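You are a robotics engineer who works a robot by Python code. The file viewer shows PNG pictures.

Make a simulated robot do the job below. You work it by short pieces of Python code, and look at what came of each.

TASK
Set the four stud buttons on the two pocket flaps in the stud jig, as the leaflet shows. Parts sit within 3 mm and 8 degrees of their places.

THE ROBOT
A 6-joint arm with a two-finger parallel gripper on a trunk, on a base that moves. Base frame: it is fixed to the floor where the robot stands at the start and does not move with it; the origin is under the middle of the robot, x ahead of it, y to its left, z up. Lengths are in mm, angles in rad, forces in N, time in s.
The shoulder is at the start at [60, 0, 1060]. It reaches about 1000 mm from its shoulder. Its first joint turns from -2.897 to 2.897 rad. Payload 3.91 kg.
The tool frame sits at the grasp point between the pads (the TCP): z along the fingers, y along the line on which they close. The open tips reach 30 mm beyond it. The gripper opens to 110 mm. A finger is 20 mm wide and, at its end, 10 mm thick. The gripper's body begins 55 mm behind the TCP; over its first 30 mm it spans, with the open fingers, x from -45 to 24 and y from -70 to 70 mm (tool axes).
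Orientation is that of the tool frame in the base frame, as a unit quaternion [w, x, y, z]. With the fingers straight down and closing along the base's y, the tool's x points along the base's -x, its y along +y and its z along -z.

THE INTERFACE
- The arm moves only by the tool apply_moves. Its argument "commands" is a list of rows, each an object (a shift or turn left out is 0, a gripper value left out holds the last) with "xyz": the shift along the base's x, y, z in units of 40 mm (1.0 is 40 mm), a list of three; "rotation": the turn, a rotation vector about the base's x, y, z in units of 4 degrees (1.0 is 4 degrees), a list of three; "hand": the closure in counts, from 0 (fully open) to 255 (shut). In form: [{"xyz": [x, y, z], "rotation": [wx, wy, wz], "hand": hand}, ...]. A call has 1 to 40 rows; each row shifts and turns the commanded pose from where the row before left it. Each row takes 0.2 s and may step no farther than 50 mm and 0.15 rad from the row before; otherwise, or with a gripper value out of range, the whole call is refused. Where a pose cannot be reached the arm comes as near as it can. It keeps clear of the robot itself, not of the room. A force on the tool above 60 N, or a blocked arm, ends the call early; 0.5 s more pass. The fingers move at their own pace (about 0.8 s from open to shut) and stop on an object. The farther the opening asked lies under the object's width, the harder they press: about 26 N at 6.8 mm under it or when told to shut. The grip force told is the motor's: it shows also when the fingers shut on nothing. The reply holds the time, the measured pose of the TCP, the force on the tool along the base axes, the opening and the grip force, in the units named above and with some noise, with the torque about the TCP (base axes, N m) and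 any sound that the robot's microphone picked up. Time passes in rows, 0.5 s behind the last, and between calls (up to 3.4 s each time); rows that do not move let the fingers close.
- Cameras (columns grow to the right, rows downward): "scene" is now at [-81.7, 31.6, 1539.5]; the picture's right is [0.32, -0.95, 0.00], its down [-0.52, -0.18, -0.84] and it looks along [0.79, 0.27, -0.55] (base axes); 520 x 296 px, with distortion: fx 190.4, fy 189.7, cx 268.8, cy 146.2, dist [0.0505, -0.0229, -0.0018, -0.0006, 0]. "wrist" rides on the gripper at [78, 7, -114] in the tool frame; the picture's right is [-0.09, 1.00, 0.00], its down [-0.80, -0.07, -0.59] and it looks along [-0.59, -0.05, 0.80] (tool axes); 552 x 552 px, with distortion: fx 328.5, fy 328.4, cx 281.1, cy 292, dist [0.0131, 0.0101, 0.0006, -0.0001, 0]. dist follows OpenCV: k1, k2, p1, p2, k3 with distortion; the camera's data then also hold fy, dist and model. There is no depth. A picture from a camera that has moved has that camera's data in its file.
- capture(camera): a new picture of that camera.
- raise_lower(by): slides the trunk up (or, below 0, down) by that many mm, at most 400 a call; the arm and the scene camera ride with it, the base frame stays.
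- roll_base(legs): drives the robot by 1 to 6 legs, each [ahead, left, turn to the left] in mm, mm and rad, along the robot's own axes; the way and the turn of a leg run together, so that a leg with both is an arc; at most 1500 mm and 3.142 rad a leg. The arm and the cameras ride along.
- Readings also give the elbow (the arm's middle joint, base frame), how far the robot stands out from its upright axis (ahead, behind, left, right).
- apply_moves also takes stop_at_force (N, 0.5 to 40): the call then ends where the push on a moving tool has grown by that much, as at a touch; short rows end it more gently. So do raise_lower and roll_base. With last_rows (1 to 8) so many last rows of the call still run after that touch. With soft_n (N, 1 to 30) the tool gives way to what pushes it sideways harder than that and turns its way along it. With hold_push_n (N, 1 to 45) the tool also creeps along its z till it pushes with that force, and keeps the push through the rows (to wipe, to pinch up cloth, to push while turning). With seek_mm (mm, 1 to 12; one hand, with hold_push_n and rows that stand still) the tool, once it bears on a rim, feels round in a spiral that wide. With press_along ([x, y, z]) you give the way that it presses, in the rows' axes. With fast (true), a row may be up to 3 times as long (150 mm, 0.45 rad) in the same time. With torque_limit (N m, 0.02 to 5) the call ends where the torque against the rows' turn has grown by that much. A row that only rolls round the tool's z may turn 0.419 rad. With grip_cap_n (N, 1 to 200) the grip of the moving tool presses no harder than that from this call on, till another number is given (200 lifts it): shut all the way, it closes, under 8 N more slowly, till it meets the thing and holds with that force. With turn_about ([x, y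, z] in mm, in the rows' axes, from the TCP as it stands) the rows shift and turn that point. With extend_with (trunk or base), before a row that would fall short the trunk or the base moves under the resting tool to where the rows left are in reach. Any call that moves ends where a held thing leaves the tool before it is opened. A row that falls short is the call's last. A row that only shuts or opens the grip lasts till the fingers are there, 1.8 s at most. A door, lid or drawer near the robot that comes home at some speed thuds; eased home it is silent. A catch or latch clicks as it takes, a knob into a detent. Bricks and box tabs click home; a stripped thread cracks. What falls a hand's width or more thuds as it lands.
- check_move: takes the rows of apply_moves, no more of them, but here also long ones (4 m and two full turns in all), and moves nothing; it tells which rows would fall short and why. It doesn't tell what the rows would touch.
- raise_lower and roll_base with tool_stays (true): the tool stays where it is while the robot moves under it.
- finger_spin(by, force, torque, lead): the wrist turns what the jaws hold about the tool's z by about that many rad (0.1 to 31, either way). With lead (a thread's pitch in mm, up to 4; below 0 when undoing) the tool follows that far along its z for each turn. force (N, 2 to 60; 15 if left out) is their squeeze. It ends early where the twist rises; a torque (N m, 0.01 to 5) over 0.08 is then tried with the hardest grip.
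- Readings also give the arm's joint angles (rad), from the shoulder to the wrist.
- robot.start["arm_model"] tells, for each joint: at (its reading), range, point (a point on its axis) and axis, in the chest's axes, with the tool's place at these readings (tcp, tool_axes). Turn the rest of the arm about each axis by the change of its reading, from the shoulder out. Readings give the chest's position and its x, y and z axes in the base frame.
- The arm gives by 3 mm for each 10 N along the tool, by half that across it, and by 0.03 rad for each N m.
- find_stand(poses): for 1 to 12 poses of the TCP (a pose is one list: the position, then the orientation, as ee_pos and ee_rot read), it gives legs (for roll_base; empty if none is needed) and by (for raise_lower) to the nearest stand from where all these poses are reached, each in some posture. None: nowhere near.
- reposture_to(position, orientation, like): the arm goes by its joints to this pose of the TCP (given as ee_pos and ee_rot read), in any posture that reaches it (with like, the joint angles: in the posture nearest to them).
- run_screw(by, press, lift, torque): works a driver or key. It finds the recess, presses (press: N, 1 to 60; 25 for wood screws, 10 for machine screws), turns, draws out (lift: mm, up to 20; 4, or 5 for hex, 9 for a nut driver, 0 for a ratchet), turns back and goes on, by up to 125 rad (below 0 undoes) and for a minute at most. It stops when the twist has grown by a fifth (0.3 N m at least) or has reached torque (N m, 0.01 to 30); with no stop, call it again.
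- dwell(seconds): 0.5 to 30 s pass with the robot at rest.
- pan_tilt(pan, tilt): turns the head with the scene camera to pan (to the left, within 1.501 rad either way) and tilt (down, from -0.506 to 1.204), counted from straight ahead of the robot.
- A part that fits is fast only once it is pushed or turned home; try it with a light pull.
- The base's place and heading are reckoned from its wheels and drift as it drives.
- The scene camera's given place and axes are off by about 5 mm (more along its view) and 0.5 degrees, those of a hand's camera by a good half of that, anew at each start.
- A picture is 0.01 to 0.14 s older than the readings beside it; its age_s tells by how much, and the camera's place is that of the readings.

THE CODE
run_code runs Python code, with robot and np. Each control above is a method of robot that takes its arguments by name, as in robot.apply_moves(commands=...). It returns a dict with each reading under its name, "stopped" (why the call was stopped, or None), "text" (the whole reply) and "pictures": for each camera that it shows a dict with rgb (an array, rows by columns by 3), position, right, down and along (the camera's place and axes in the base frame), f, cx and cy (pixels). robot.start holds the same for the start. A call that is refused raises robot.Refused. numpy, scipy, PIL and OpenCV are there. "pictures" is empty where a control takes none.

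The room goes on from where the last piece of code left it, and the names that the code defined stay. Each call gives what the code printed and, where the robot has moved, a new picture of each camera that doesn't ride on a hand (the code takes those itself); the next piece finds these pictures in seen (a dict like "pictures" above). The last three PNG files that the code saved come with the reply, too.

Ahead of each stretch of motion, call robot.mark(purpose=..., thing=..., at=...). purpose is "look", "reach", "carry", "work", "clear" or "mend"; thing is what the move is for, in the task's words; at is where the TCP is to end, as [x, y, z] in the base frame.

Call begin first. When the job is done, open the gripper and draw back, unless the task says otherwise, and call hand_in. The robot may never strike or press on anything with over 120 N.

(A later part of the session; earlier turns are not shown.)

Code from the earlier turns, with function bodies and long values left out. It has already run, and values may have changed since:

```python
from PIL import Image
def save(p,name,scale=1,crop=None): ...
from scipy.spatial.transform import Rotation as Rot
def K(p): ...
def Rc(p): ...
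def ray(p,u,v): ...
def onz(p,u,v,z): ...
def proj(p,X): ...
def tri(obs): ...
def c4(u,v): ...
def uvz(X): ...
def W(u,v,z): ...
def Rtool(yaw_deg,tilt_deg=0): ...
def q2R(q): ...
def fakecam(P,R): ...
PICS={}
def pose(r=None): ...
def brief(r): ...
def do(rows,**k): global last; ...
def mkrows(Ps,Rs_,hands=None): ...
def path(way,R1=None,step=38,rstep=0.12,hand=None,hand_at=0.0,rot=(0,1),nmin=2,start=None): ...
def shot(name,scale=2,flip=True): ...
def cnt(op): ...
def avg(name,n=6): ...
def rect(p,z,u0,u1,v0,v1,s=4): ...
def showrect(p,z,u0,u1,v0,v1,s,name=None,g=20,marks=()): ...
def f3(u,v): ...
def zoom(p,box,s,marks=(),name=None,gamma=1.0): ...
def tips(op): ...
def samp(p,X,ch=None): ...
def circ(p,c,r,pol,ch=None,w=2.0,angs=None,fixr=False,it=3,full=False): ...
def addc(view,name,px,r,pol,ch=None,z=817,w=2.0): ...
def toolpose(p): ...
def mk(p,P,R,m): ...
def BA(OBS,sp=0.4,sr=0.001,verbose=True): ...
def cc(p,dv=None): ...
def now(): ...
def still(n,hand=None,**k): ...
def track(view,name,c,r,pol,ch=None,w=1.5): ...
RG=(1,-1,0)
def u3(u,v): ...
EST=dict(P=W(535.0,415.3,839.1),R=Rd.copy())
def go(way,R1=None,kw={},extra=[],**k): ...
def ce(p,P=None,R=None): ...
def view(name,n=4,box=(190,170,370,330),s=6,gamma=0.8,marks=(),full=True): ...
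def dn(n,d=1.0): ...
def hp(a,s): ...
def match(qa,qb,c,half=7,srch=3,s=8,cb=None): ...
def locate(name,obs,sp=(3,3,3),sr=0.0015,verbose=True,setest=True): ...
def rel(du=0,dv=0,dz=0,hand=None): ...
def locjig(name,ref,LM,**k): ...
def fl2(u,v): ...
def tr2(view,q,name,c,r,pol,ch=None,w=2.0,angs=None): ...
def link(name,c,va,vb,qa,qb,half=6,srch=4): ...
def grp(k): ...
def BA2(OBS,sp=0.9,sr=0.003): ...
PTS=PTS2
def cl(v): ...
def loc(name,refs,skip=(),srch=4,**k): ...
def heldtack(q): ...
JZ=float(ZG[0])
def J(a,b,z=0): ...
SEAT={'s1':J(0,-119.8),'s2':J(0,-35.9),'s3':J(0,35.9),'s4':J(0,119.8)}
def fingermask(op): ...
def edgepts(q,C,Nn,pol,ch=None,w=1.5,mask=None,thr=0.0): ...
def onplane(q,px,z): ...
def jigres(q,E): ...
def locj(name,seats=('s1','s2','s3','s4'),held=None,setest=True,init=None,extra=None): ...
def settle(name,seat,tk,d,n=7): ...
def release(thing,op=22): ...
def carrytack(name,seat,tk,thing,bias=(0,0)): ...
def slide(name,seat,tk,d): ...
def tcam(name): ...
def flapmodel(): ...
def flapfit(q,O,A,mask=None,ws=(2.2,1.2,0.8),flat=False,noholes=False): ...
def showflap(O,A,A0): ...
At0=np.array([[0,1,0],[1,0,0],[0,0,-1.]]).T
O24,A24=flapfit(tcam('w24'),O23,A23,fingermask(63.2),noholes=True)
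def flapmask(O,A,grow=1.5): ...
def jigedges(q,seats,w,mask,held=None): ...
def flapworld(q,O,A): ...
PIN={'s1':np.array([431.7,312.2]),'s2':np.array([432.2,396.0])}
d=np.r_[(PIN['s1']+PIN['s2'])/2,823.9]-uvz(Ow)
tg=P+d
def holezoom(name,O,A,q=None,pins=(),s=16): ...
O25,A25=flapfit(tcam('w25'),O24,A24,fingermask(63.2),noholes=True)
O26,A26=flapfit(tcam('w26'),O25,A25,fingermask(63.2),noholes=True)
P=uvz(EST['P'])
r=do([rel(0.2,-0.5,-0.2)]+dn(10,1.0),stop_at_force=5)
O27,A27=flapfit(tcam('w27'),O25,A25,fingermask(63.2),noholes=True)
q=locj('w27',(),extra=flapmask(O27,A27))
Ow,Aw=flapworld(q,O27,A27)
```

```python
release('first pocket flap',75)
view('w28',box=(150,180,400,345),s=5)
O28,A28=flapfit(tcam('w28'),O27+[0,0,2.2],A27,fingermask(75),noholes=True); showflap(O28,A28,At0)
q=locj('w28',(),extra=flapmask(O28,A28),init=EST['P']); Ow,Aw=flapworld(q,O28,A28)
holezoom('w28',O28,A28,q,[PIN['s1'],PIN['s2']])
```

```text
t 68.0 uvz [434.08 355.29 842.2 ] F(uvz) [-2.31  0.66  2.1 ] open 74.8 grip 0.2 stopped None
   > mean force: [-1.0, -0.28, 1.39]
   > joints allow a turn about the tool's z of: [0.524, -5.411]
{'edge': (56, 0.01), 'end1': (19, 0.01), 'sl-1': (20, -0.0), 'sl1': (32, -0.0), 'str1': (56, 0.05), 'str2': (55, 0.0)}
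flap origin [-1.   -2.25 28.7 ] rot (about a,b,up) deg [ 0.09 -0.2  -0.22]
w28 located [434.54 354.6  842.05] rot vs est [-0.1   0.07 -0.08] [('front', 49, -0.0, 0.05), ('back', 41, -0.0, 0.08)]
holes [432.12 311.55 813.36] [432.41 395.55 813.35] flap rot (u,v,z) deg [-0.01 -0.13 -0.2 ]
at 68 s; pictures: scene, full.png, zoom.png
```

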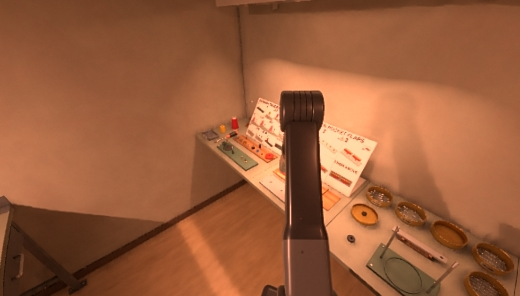

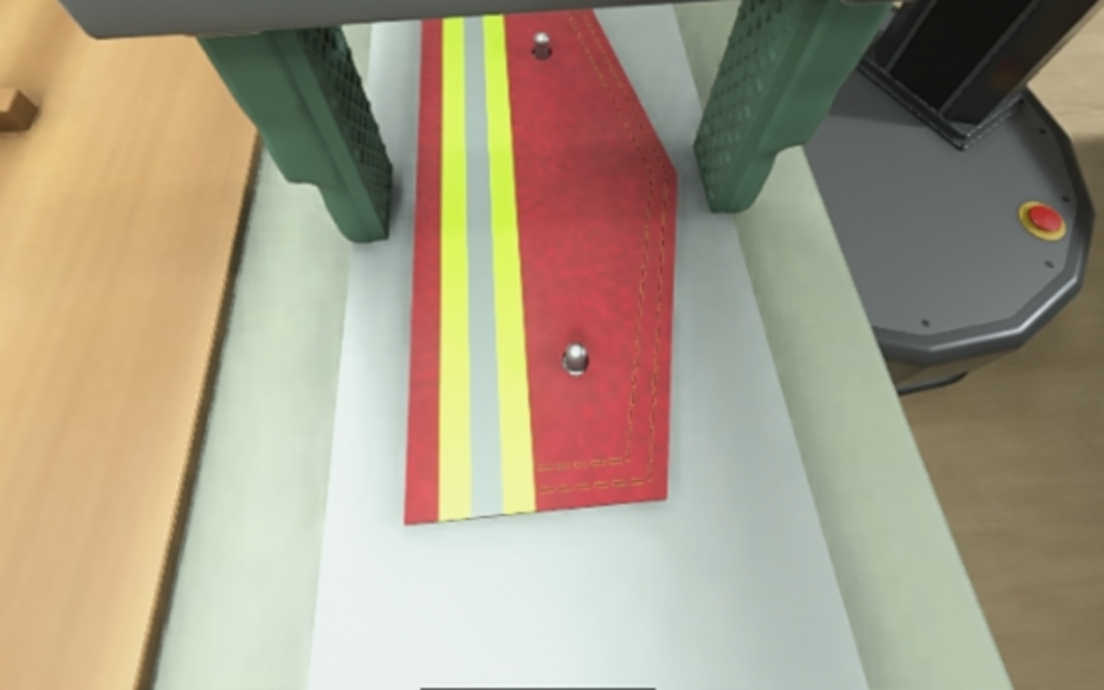

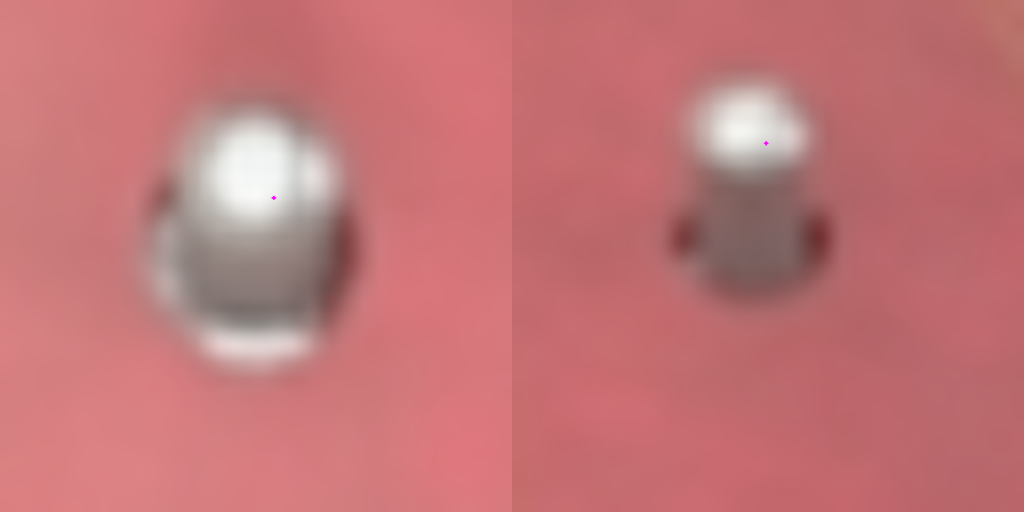

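```python
P=uvz(EST['P']); Rl=Rtool(-119+1.2)
robot.mark(purpose='reach',thing='second pocket flap',at=W(537.2,522.3,836.5).tolist())
go([(P[0],P[1],900),(537.2,522.3,905),(537.2,522.3,856)],Rl,step=40)
view('w29')
At1=np.array([[0,-1,0],[-1,0,0],[0,0,-1.]]).T
p=PICS['w29']; Pm,Rm=toolpose(p); q=ce(p,0.5*(Pm+p['estP']),Rot.from_matrix([Rm,p['estR']]).mean().as_matrix())
h1=circ(q,PTS['hL1'],2.5,1,RG,2.5); h2=circ(q,PTS['hL2'],2.5,1,RG,2.5); print(h1,h2,np.linalg.norm(h1[0]-h2[0]))
```

```text
t 70.1 uvz [536.58 523.7  857.1 ] F(uvz) [ 0.04 -0.89 -0.2 ] open 74.9 grip 0.0 stopped None
   > joints allow a turn about the tool's z of: [0.524, -5.411]
   est [537.2 522.3 856. ] cam-TCP [537.84 522.23 856.  ] rot err [ 0.03  0.18 -0.21] 8 rows [1.0, 1.7, -0.003]
(array([540.53, 479.53, 807.35]), np.float64(2.4559831283289792), np.float64(0.024889852761148745), np.int64(60)) (array([538.7 , 563.16, 807.35]), np.float64(2.600160082719452), np.float64(0.03459845319145671), np.int64(60)) 83.65113609811306
at 70 s; pictures: scene, full.png, zoom.png
```

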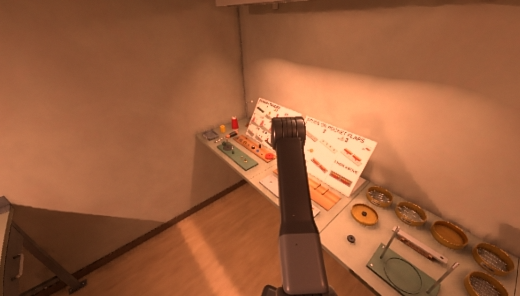

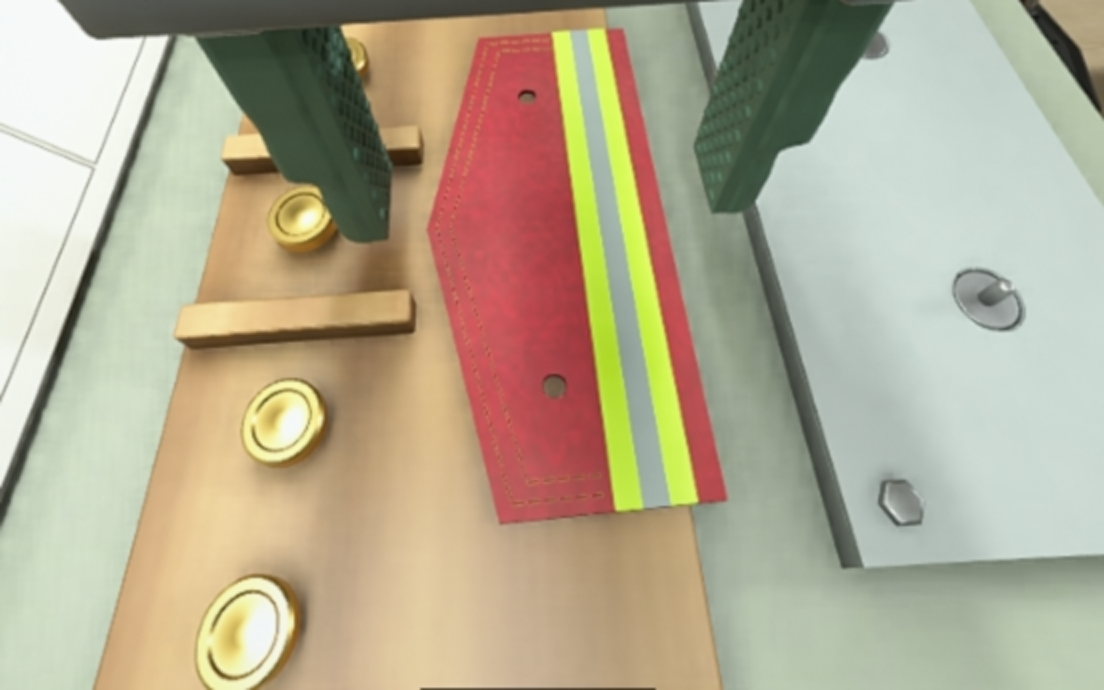

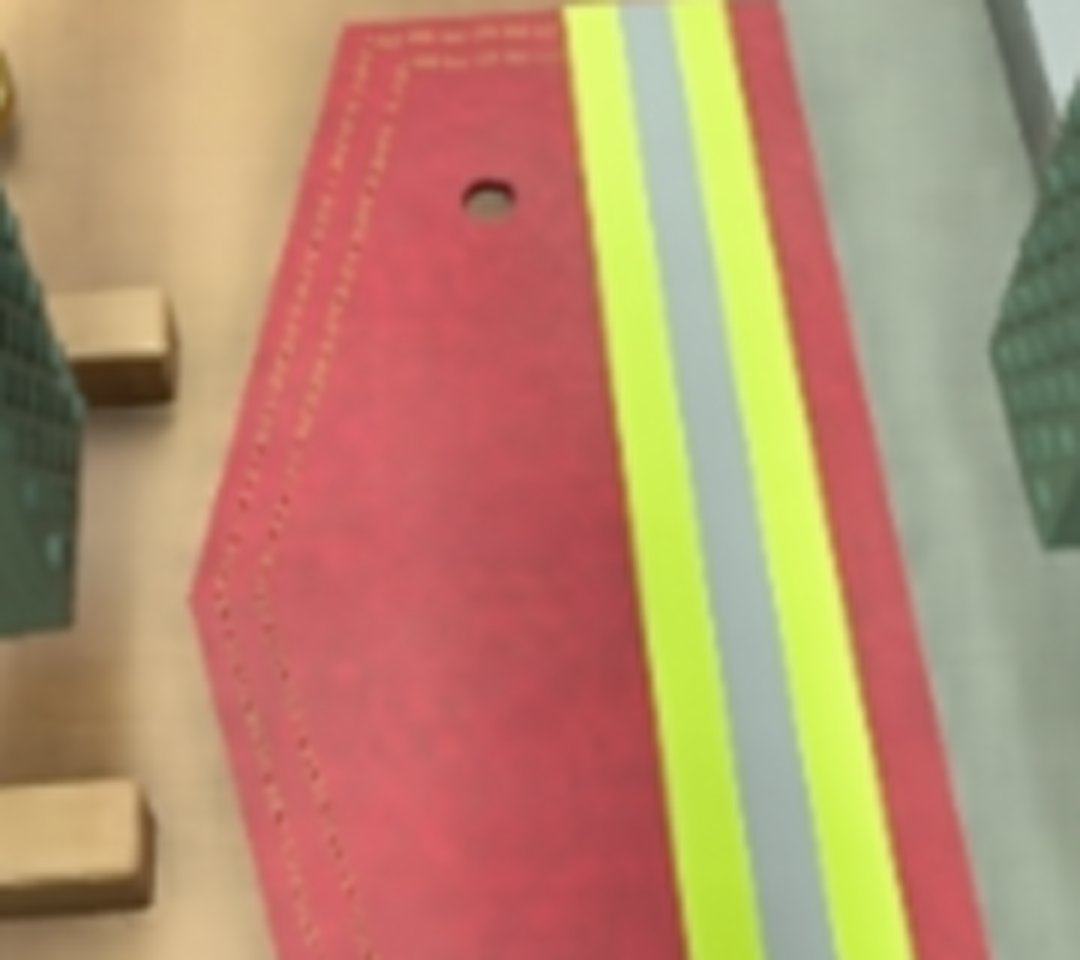

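```python
O29,A29=flapfit(tcam('w29'),np.array([-1,2,49.2]),At1,fingermask(75)); showflap(O29,A29,At1)
g=O29+2*A29[:,0]; print('grip centre in tool',g,'-> uvz shift',uvz(EST['R']@g))
p['locP']=W(*((PTS['hL1']+PTS['hL2'])/2))+[0,0,0.2]-q['R']@O29; p['locR']=q['R']; print(uvz(p['locP']))
q=cl('w29')
BT={}
for k,c in dict(b1=(597,467),b2=(600,520),b3=(597,569),b4=(598,604)).items(): BT[k]=np.array([*c,815.])
showrect(q,815,560,640,440,630,7,'a.png',g=10,marks=[(*c[:2],8.5) for c in BT.values()]);
```

```text
{'edge': (63, 0.0), 'end-1': (19, -0.0), 'h-1': (24, -0.1), 'h1': (24, 0.01), 'sl-1': (32, -0.0), 'sl1': (31, 0.0), 'str1': (63, -0.0), 'str2': (64, 0.0)}
flap origin [-1.22  2.1  49.15] rot (about a,b,up) deg [-0.12  0.09  0.15]
grip centre in tool [-1.23  0.1  49.15] -> uvz shift [  0.13  -1.23 -49.15]
[537.08 523.5  856.7 ]
at 70 s; pictures: a.png
```

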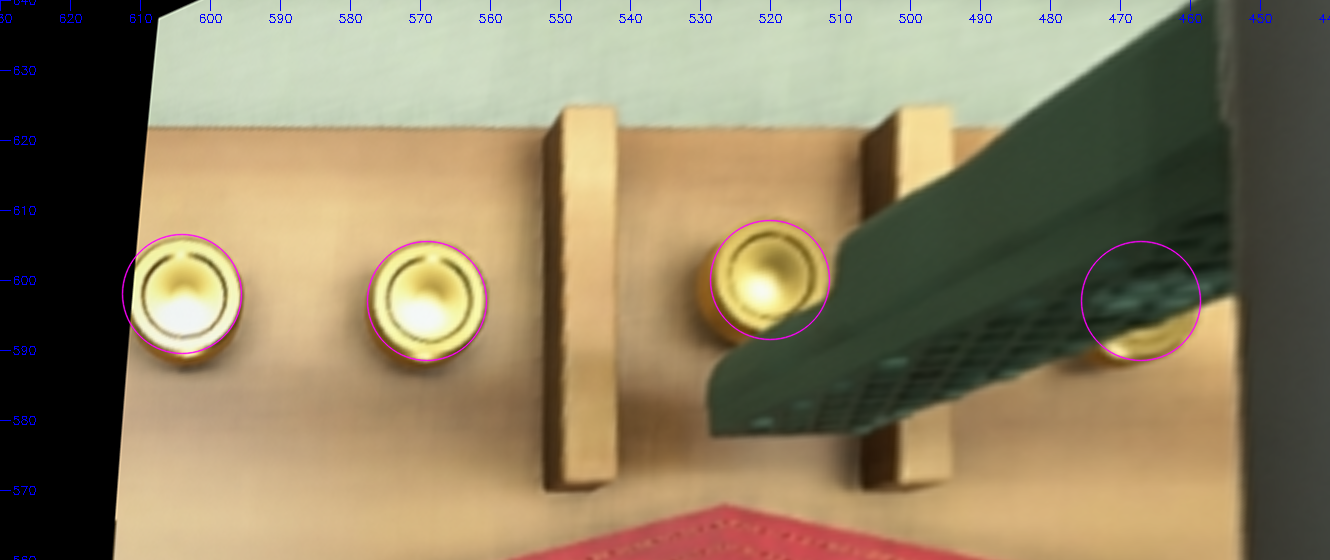

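```python
EST['P']=p['locP'].copy(); P=uvz(EST['P'])
tg=(P[0]+0.1,P[1]-1.1,839.5)
go([(tg[0],tg[1],848),tg],step=5,extra=dn(8,0.8),kw=dict(stop_at_force=3))
EST['P']=W(tg[0],tg[1],836.3)
view('w30',box=(150,180,400,345),s=5)
O30,A30=flapfit(tcam('w30'),np.array([0,2,28.7]),At1,fingermask(75)); showflap(O30,A30,At1)
```

```text
t 72.8 uvz [537.06 520.77 836.8 ] F(uvz) [-0.15  0.26 -0.1 ] open 74.9 grip 0.1 stopped stopped in row 11: the force on the tool changed by as much as was asked; the commanded pose now lies on the row's line, as far along as the tool got
   > joints allow a turn about the tool's z of: [0.524, -5.411]
   > stopped in row 11: the force on the tool changed by as much as was asked; the commanded pose now lies on the row's line, as far along as the tool got
   est [537.18 522.4  833.1 ] cam-TCP [537.15 521.53 836.34] rot err [-0.06  0.11 -0.2 ] 13 rows [1.0, 1.7, -0.003]
{'edge': (55, 0.0), 'end-1': (19, 0.0), 'h-1': (24, -0.2), 'h1': (24, 0.0), 'sl-1': (32, 0.0), 'sl1': (23, 0.0), 'str1': (55, 0.05), 'str2': (56, 0.0)}
flap origin [ 0.62  2.26 28.49] rot (about a,b,up) deg [-0.17  0.22  0.12]
at 73 s; pictures: scene, full.png, zoom.png
```

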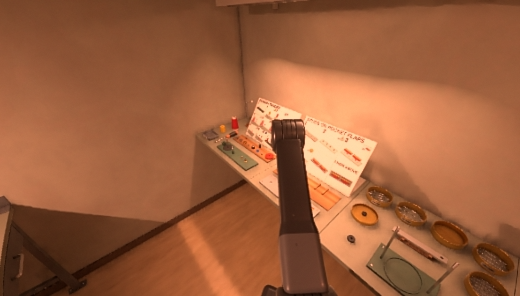

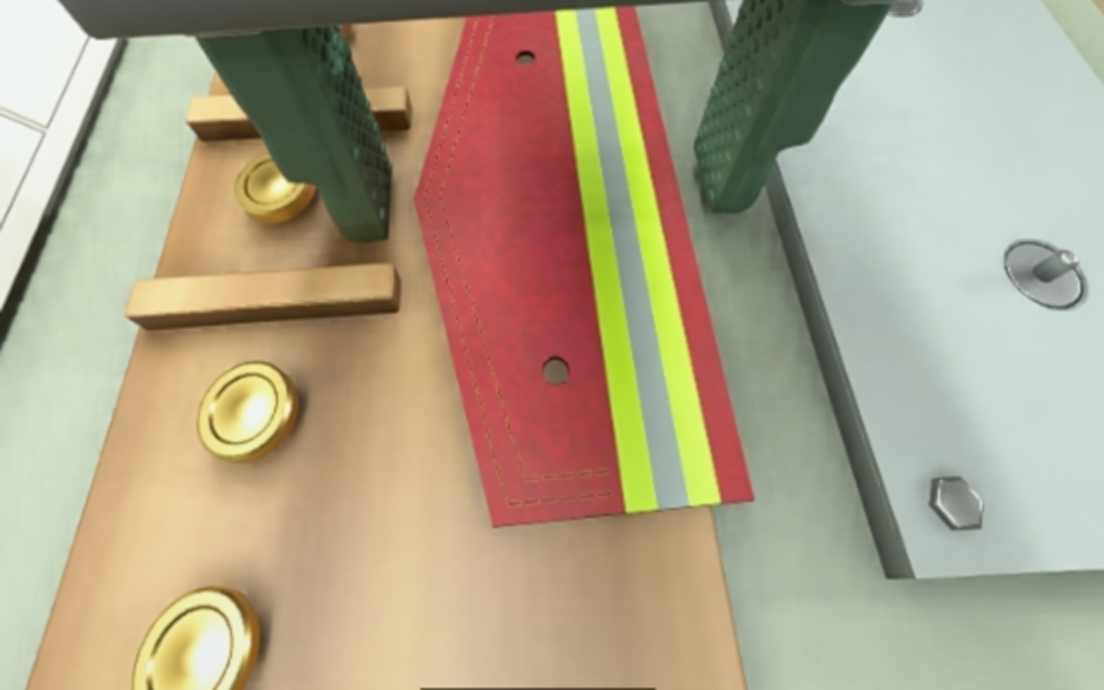

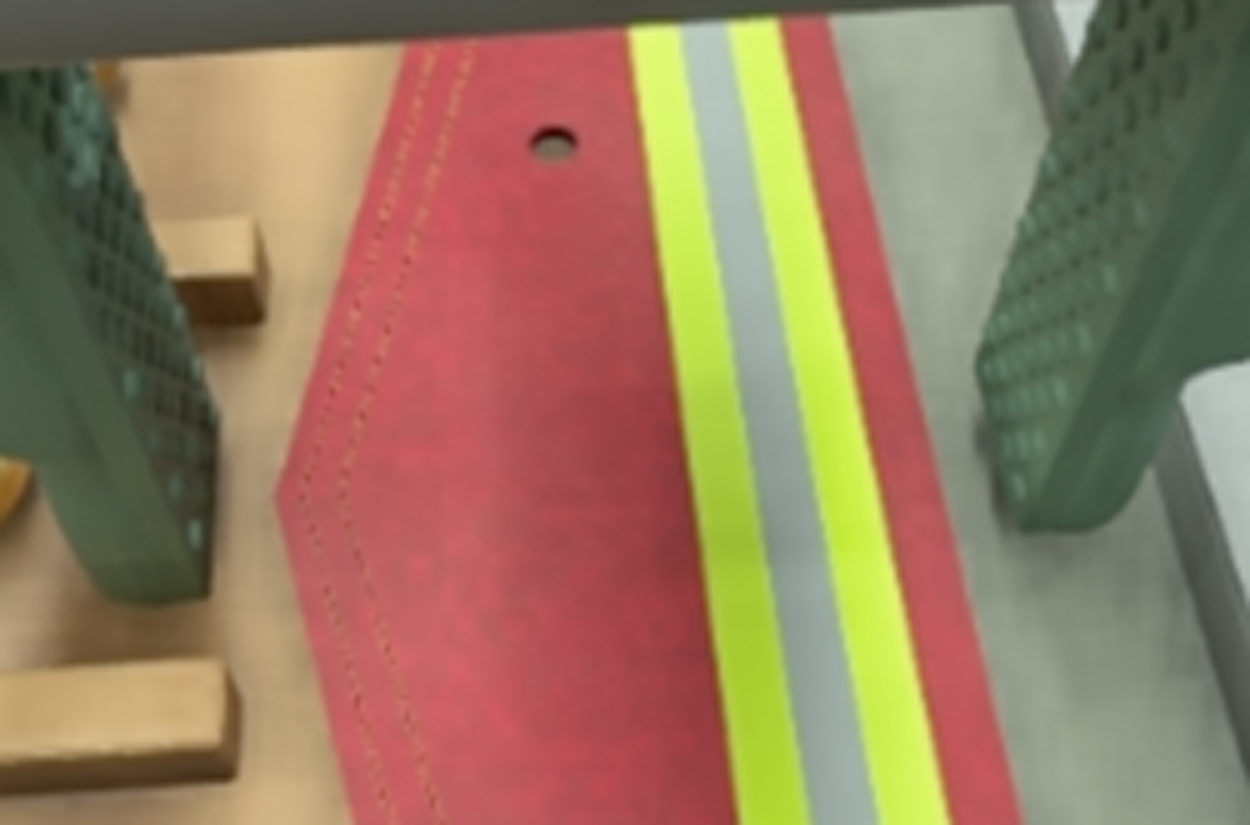

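```python
r=do([rel(hand=255),rel(hand=255),rel(hand=255)],grip_cap_n=18)
view('w31',box=(150,180,400,345),s=5,full=False)
O31,A31=flapfit(tcam('w31'),O30,A30,fingermask(63)); showflap(O31,A31,At1)
Rq=Rtool(61-0.1)
P=uvz(EST['P'])
rows=path([W(P[0],P[1],890),W(P[0]-10,P[1],905),W(468,510,905),W(468,510,860)],Rq,start=(EST['P'],EST['R']),step=30,rstep=0.14,rot=(0.15,0.9)); print(len(rows),np.sum([r_['rotation'] for r_ in rows],0)*4,robot.check_move(commands=rows)['text'])
```

```text
t 74.1 uvz [536.8  520.62 836.8 ] F(uvz) [-0.72  0.06  0.9 ] open 62.7 grip 17.3 stopped None
   > mean force: [-0.15, -0.23, 0.22]
   > joints allow a turn about the tool's z of: [0.524, -5.411]
{'edge': (40, 0.03), 'end-1': (19, 0.0), 'h-1': (24, -0.15), 'h1': (24, 0.11), 'sl-1': (29, -0.0), 'sl1': (20, 0.03), 'str1': (54, 0.03), 'str2': (55, -0.0)}
flap origin [ 0.37  1.95 28.02] rot (about a,b,up) deg [-0.23 -0.01  0.13]
40 [  0.    0.  178.7] every row is in reach
at 74 s; pictures: scene, zoom.png
```

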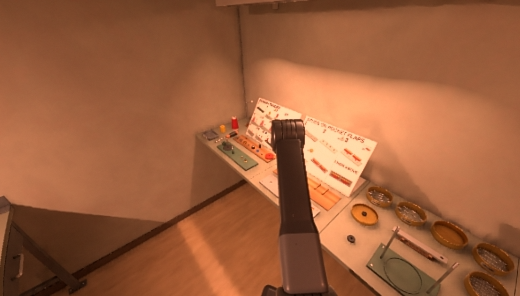

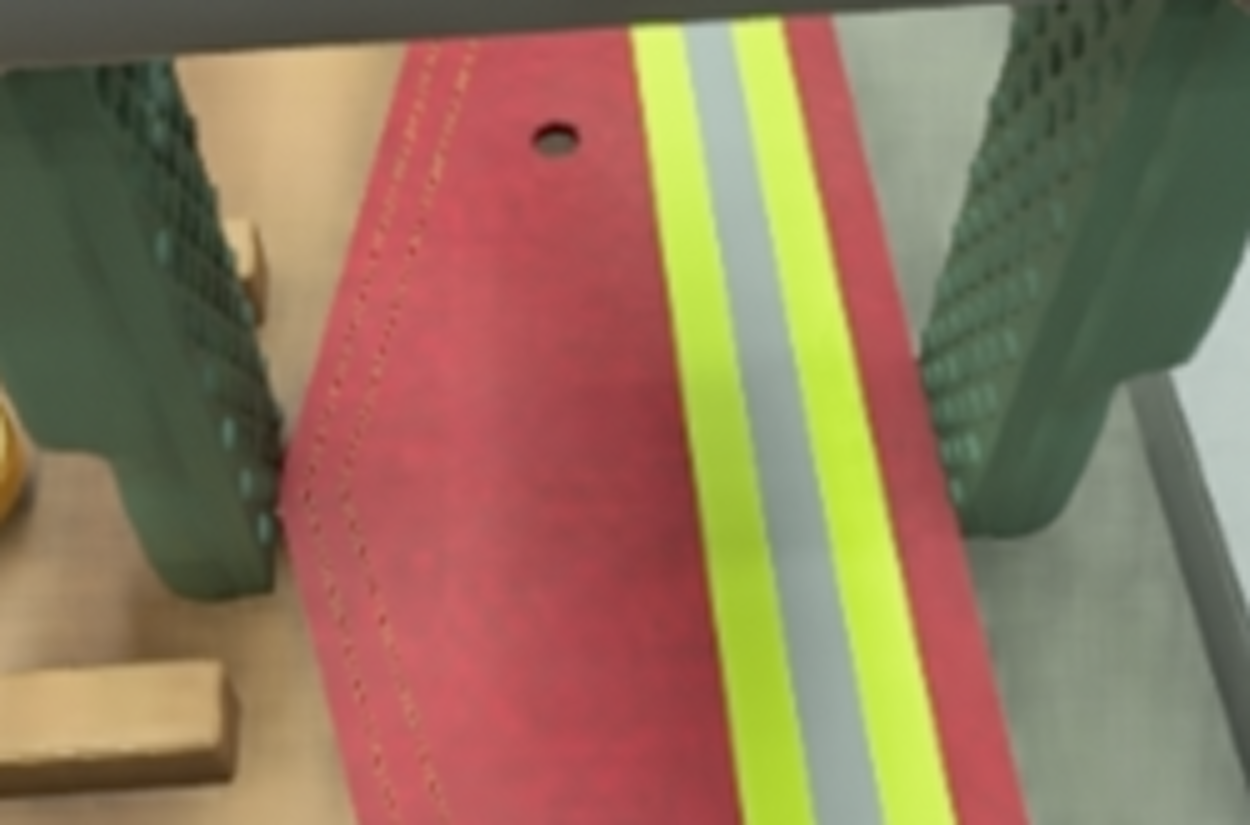

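```python
from scipy.interpolate import PchipInterpolator
P=uvz(EST['P']); N=28
tk_=[0,1,3,6,14,23,28]
pp=np.array([P,P+[0,0,5],P+[-1,0,26],[528,521,876],[498,515,880],[473,511,872],[469,510,858]])
Ps=[W(*x) for x in PchipInterpolator(tk_,pp)(np.arange(N+1))]
wv=np.array([0,0,0.2,0.5,0.8]+[1]*19+[0.8,0.55,0.3,0.1]); f=np.r_[0,np.cumsum(wv)]/wv.sum(); ang=np.radians(178.7-0.1)
print(len(wv),np.diff(f).max()*ang)
Rr=[Rot.from_rotvec([0,0,ang*x]).as_matrix()@EST['R'] for x in f]
robot.mark(purpose='carry',thing='second pocket flap',at=W(434.2,510,842).tolist())
r=do(mkrows(Ps,Rr)); EST['P']=Ps[-1]; EST['R']=Rr[-1]
view('w32',box=(150,180,400,345),s=5)
O32,A32=flapfit(tcam('w32'),O31,A31,fingermask(63),noholes=True); showflap(O32,A32,At1)
```

```text
28 0.14009699074435383
t 80.2 uvz [469.77 507.48 858.1 ] F(uvz) [-0.74 -0.52  0.5 ] open 63.0 grip 17.4 stopped None
   > joints allow a turn about the tool's z of: [3.491, -2.269]
{'edge': (40, 0.05), 'end-1': (19, -0.01), 'sl-1': (30, 0.0), 'sl1': (20, -0.0), 'str1': (54, 0.05), 'str2': (55, 0.05)}
flap origin [ 0.4   1.97 27.95] rot (about a,b,up) deg [-0.23 -0.28  0.11]
at 80 s; pictures: scene, full.png, zoom.png
```

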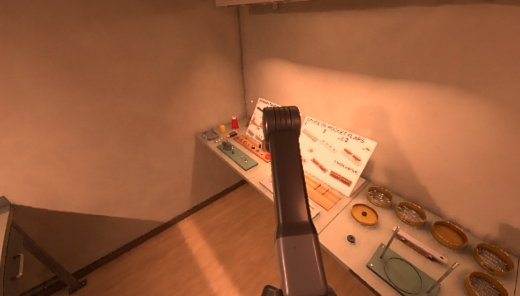

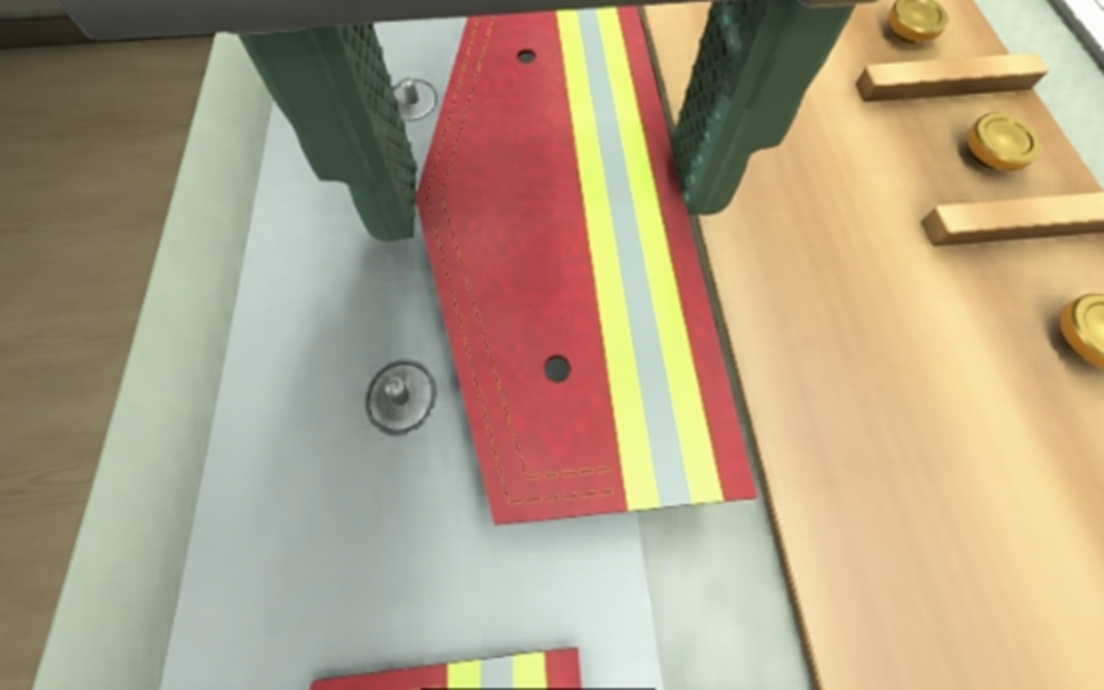

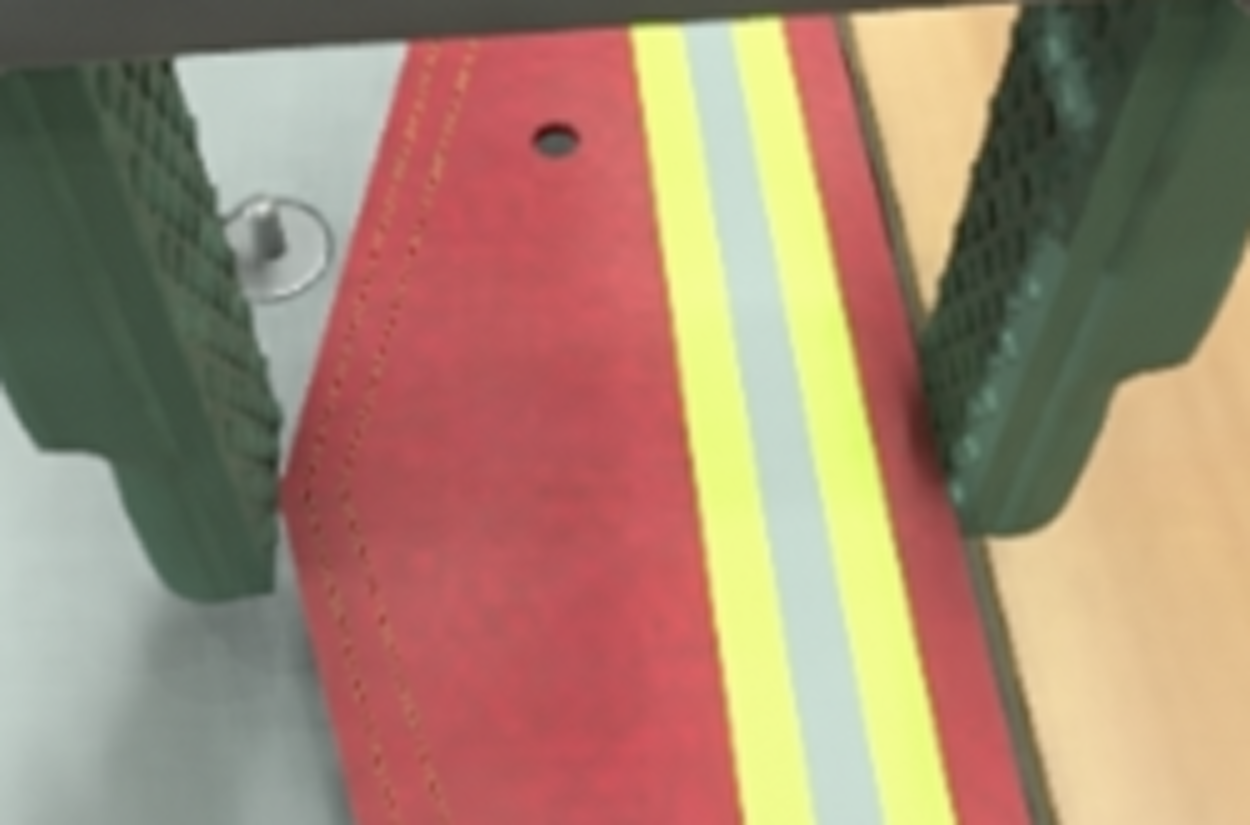

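```python
q=locj('w32',('s3','s4'),extra=flapmask(O32,A32)); Ow,Aw=flapworld(q,O32,A32)
def pinpanel(q,ks):
    top=[];bot=[]
    for k in ks:
        s=SEAT[k]; top.append(showrect(q,JZ,420,444,round(s[1])-12,round(s[1])+12,24,g=4,marks=[(*s[:2],7.75),(*s[:2],0.2)]))
        bot.append(showrect(q,JZ+8.5,420,444,round(s[1])-12,round(s[1])+12,24,g=4,marks=[(*s[:2],2)]))
    Image.fromarray(np.vstack([np.hstack(top),np.hstack(bot)])).save('a.png')
pinpanel(q,('s4','s3'))
```

```text
w32 located [468.63 508.71 858.15] rot vs est [-0.64 -0.58 -0.04] [('s3', 72, 0.11, 0.16), ('s4', 27, 0.12, 0.3), ('front', 51, -0.01, 0.06), ('back', 12, -0.05, 0.07)]
holes [466.84 466.01 830.82] [467.04 550.   829.54] flap rot (u,v,z) deg [-0.87 -0.86 -0.13]
at 80 s; pictures: a.png
```

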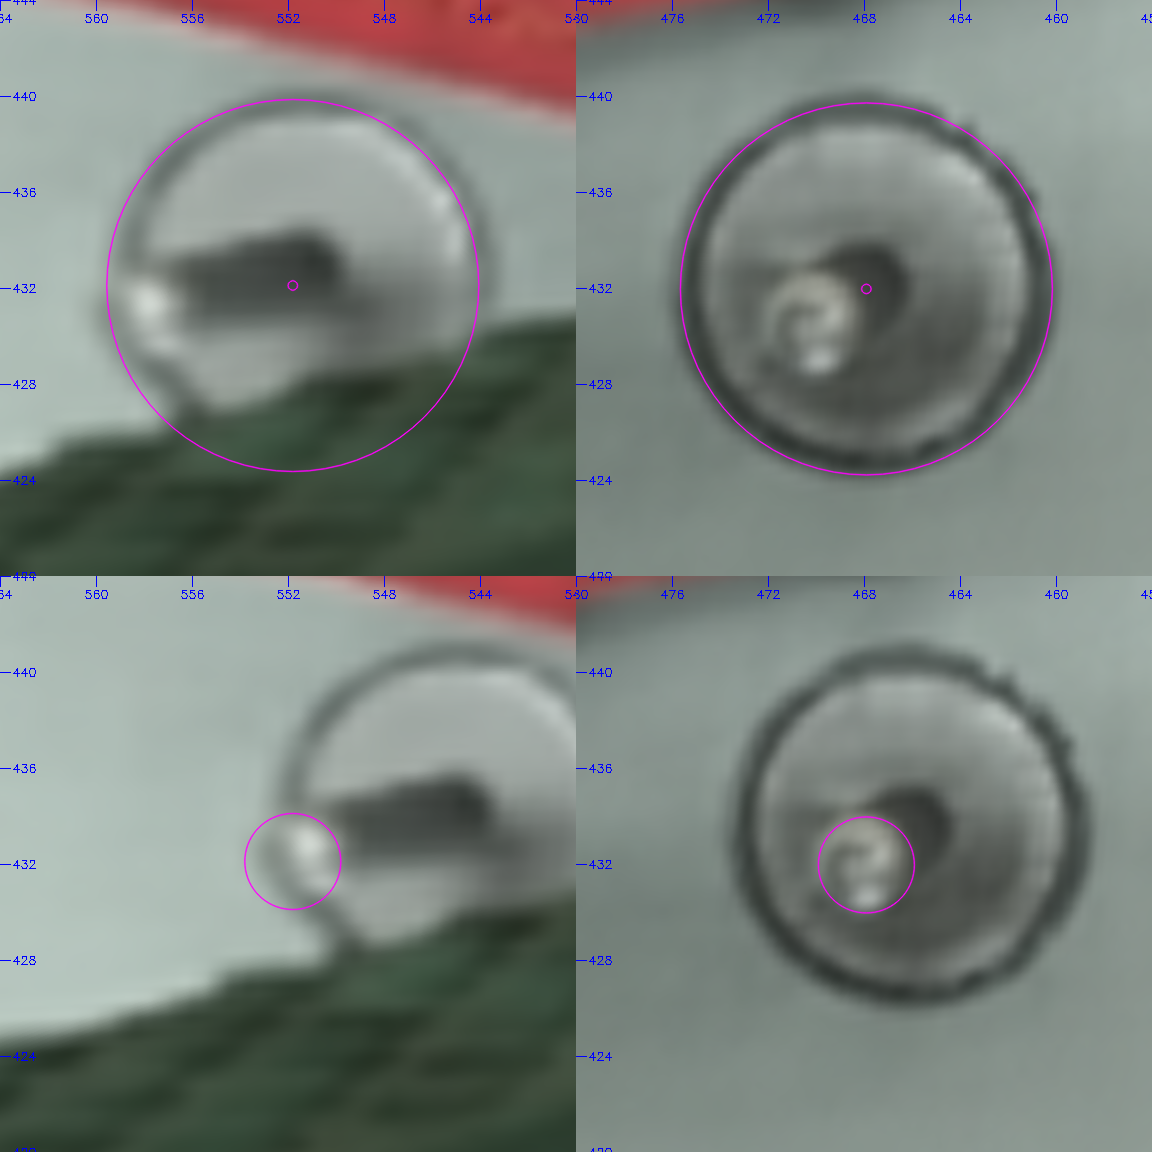

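```python
PIN['s3']=np.array([432.1,467.9]); PIN['s4']=np.array([432.5,551.6])
P=uvz(EST['P']); d=np.r_[(PIN['s3']+PIN['s4'])/2+[-0.3,0],824.2]-uvz(Ow); tg=P+d; print(d,tg)
go([(tg[0]+2,tg[1],P[2]),(tg[0],tg[1],tg[2]+5),tuple(tg)],step=12)
view('w33',box=(150,180,400,345),s=5)
O33,A33=flapfit(tcam('w33'),O32,A32,fingermask(63),noholes=True); showflap(O33,A33,At1)
def locend(name,O,A):
    """adds the first flap's left end as a mark for v"""
    q=locj(name,(),extra=flapmask(O,A)); a=np.arange(-10,9,1.)
    px,_=edgepts(q,np.c_[432.3+a,np.full(len(a),421.05),np.full(len(a),813.35)],np.tile([0,1.],(len(a),1)),-1,RG,3,None,5)
    if len(px)>4:
        dv=421.05-np.median(onplane(q,px,813.35)[:,1]); print('v correction',dv); PICS[name]['locP']=q['P']+W(0,dv,0); EST['P']=PICS[name]['locP'].copy()
    return cl(name)
q=locend('w33',O33,A33); Ow,Aw=flapworld(q,O33,A33)
holezoom('w33',O33,A33,q,[PIN['s3'],PIN['s4']])
```

```text
[-34.94   1.75  -5.98] [433.69 510.46 852.16]
t 81.5 uvz [432.52 509.7  851.9 ] F(uvz) [-0.47  0.43  0.2 ] open 63.0 grip 17.9 stopped None
   > joints allow a turn about the tool's z of: [3.491, -2.443]
   est [433.69 510.46 852.16] cam-TCP [432.95 509.27 852.05] rot err [-0.36 -0.06 -0.32] 5 rows [1.0, 1.7, -0.003]
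{'edge': (41, 0.0), 'end-1': (19, 0.0), 'sl-1': (29, 0.05), 'sl1': (20, 0.0), 'str1': (55, 0.0), 'str2': (55, -0.0)}
flap origin [ 0.41  1.95 27.93] rot (about a,b,up) deg [-0.4   0.38  0.09]
w33 located [433.58 509.86 853.01] rot vs est [-0.11 -0.11 -0.28] [('front', 40, -0.0, 0.05), ('back', 45, 0.0, 0.05)]
v correction -0.25000005505006584
holes [431.4  467.17 825.44] [431.98 551.16 824.69] flap rot (u,v,z) deg [-0.51  0.27 -0.4 ]
at 82 s; pictures: scene, full.png, zoom.png
```

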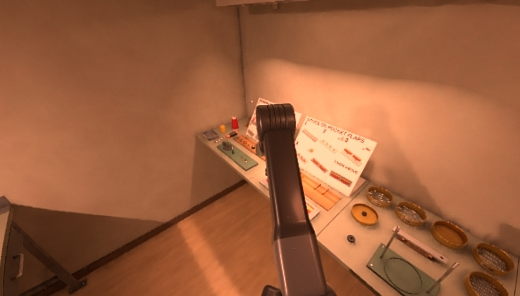

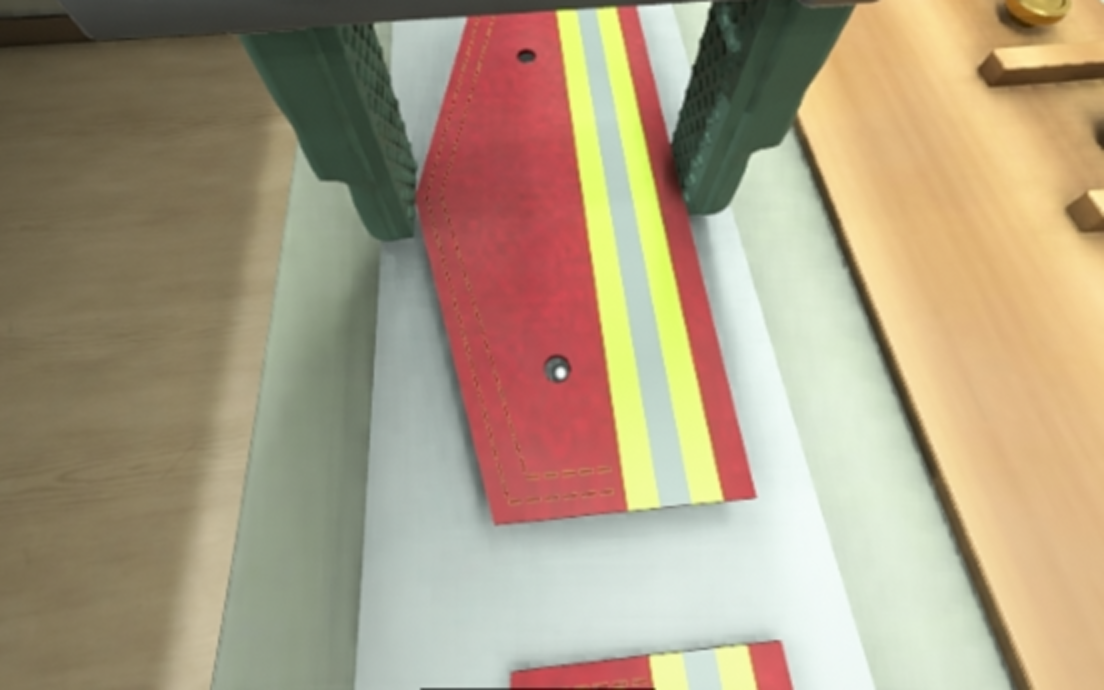

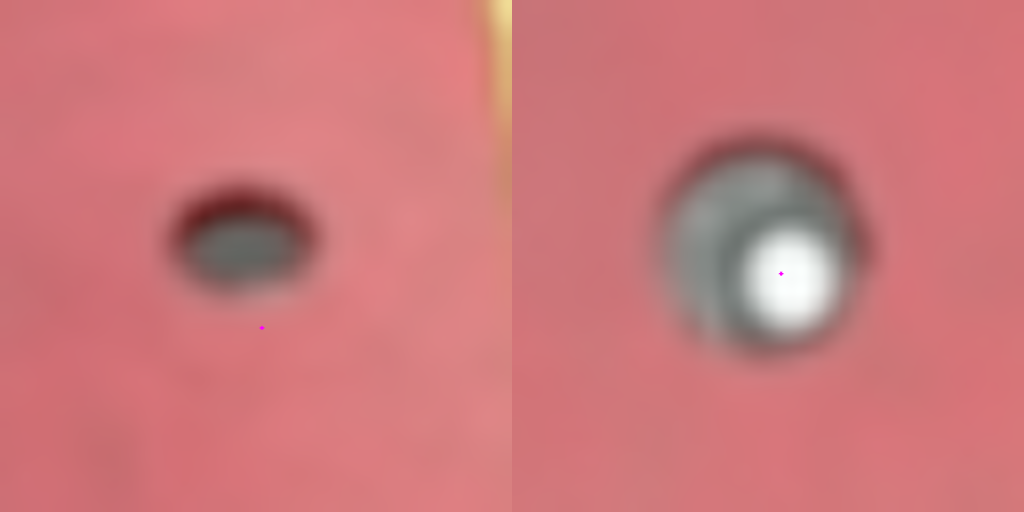

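```python
P=uvz(EST['P'])
r=do([rel(0.45,0.3,-0.6),rel(0.3,0.15,-0.9)]+dn(13,1.0),stop_at_force=3.5)
EST['P']=W(P[0]+0.75,P[1]+0.45,uvz(r['ee_pos'])[2])
view('w34',box=(150,180,400,345),s=5)
O34,A34=flapfit(tcam('w34'),O33,A33,fingermask(63),noholes=True); showflap(O34,A34,At1)
q=locend('w34',O34,A34); Ow,Aw=flapworld(q,O34,A34)
holezoom('w34',O34,A34,q,[PIN['s3'],PIN['s4']])
```

```text
t 84.8 uvz [433.74 510.6  841.9 ] F(uvz) [-0.29  0.52  0.  ] open 62.7 grip 17.2 stopped stopped in row 14: the force on the tool changed by as much as was asked; the commanded pose now lies on the row's line, as far along as the tool got
   > joints allow a turn about the tool's z of: [3.491, -2.443]
   > stopped in row 14: the force on the tool changed by as much as was asked; the commanded pose now lies on the row's line, as far along as the tool got
{'edge': (40, -0.0), 'end-1': (19, -0.0), 'sl-1': (30, -0.0), 'sl1': (20, -0.0), 'str1': (54, 0.0), 'str2': (55, 0.0)}
flap origin [ 0.36  1.93 28.05] rot (about a,b,up) deg [-0.22  0.26  0.13]
w34 located [434.92 510.3  842.12] rot vs est [-0.1  -0.15 -0.31] [('front', 37, -0.0, 0.06), ('back', 42, 0.0, 0.04)]
v correction 0.39999991601285956
holes [432.78 468.31 814.29] [433.35 552.31 813.84] flap rot (u,v,z) deg [-0.31  0.11 -0.39]
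at 85 s; pictures: scene, full.png, zoom.png
```

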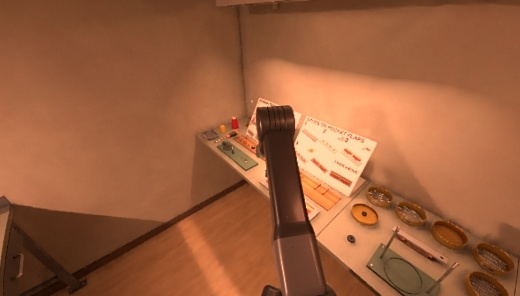

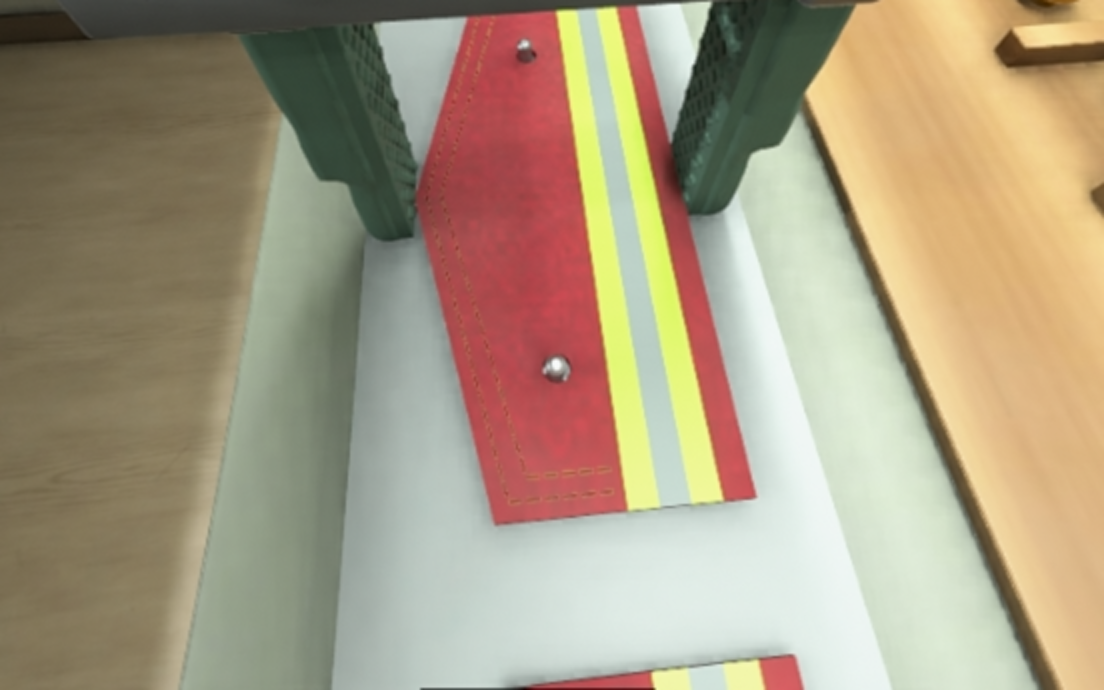

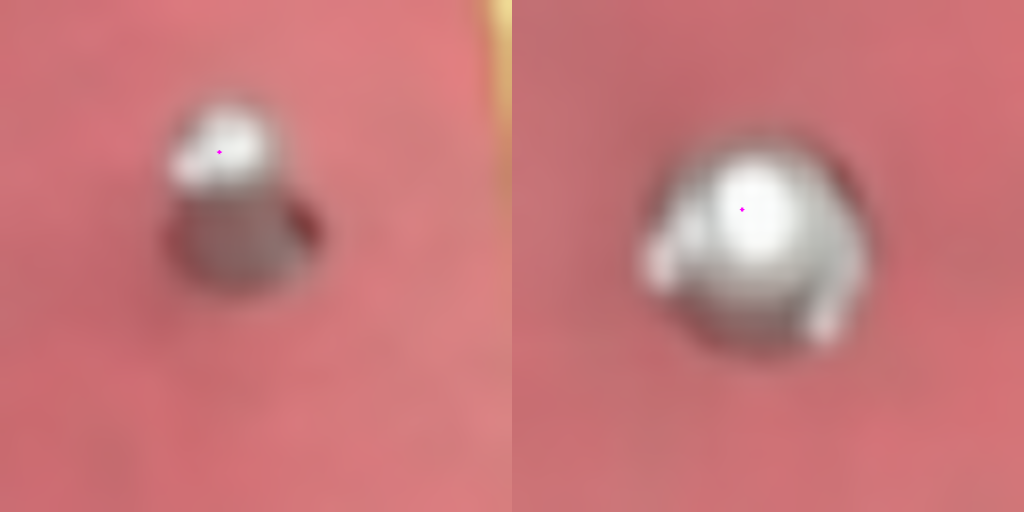

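```python
release('second pocket flap',75)
view('w35',box=(150,180,400,345),s=5)
O35,A35=flapfit(tcam('w35'),O34+[0,0,0.6],A34,fingermask(75),noholes=True); showflap(O35,A35,At1)
q=locend('w35',O35,A35); Ow,Aw=flapworld(q,O35,A35); FLAP2=(Ow,Aw)
FLAP1=flapworld(cl('w28'),O28,A28)
ims=[]
for vw,k in(('w9','b1'),('w3','b2'),('w32','b2'),('w32','b3'),('w30','b3'),('w4','b2')):
    qq=cl(vw); c=BT[k]; an=np.radians(np.arange(0,360,20)); 
    m=np.vstack([proj(qq,[W(c[0]+r_*np.cos(a),c[1]+r_*np.sin(a),z) for a in an]) for r_,z in((8.5,815.15),)]+[proj(qq,[W(c[0],c[1],805.15)])])
    b=np.clip(proj(qq,W(c[0],c[1],811))[0].round().astype(int),32,519); ims.append(zoom(qq,(b[0]-32,b[1]-32,b[0]+32,b[1]+32),8,m,gamma=0.7)[::-1,::-1])
Image.fromarray(np.vstack([np.hstack(ims[:3]),np.hstack(ims[3:])])).save('zoom.png')
```

```text
t 85.5 uvz [434.   510.75 842.2 ] F(uvz) [-0.45 -1.05  0.2 ] open 74.9 grip 0.0 stopped None
   > mean force: [-0.09, -0.11, -0.23]
   > joints allow a turn about the tool's z of: [3.491, -2.443]
{'edge': (54, 0.0), 'end-1': (19, -0.02), 'sl-1': (32, 0.0), 'sl1': (23, -0.0), 'str1': (55, -0.0), 'str2': (55, 0.0)}
flap origin [ 0.44  2.01 28.65] rot (about a,b,up) deg [0.16 0.46 0.08]
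w35 located [434.62 511.11 842.19] rot vs est [-0.11 -0.11  0.13] [('front', 47, -0.0, 0.06), ('back', 45, 0.0, 0.13)]
v correction -9.496392294749967e-08
holes [432.67 468.62 813.51] [432.65 552.62 813.58] flap rot (u,v,z) deg [0.05 0.35 0.01]
holes [432.12 311.55 813.36] [432.41 395.55 813.35] flap rot (u,v,z) deg [-0.01 -0.13 -0.2 ]
Traceback (most recent call last):
  File "code60", line 9, in <module>
    qq=cl(vw); c=BT[k]; an=np.radians(np.arange(0,360,20));
  File "code27", line 4, in cl
    def cl(v): p=PICS[v]; return ce(p,p['locP'],p['locR'])
                                      ~^^^^^^^^
KeyError: 'locP'
at 86 s; pictures: scene, full.png, zoom.png
```

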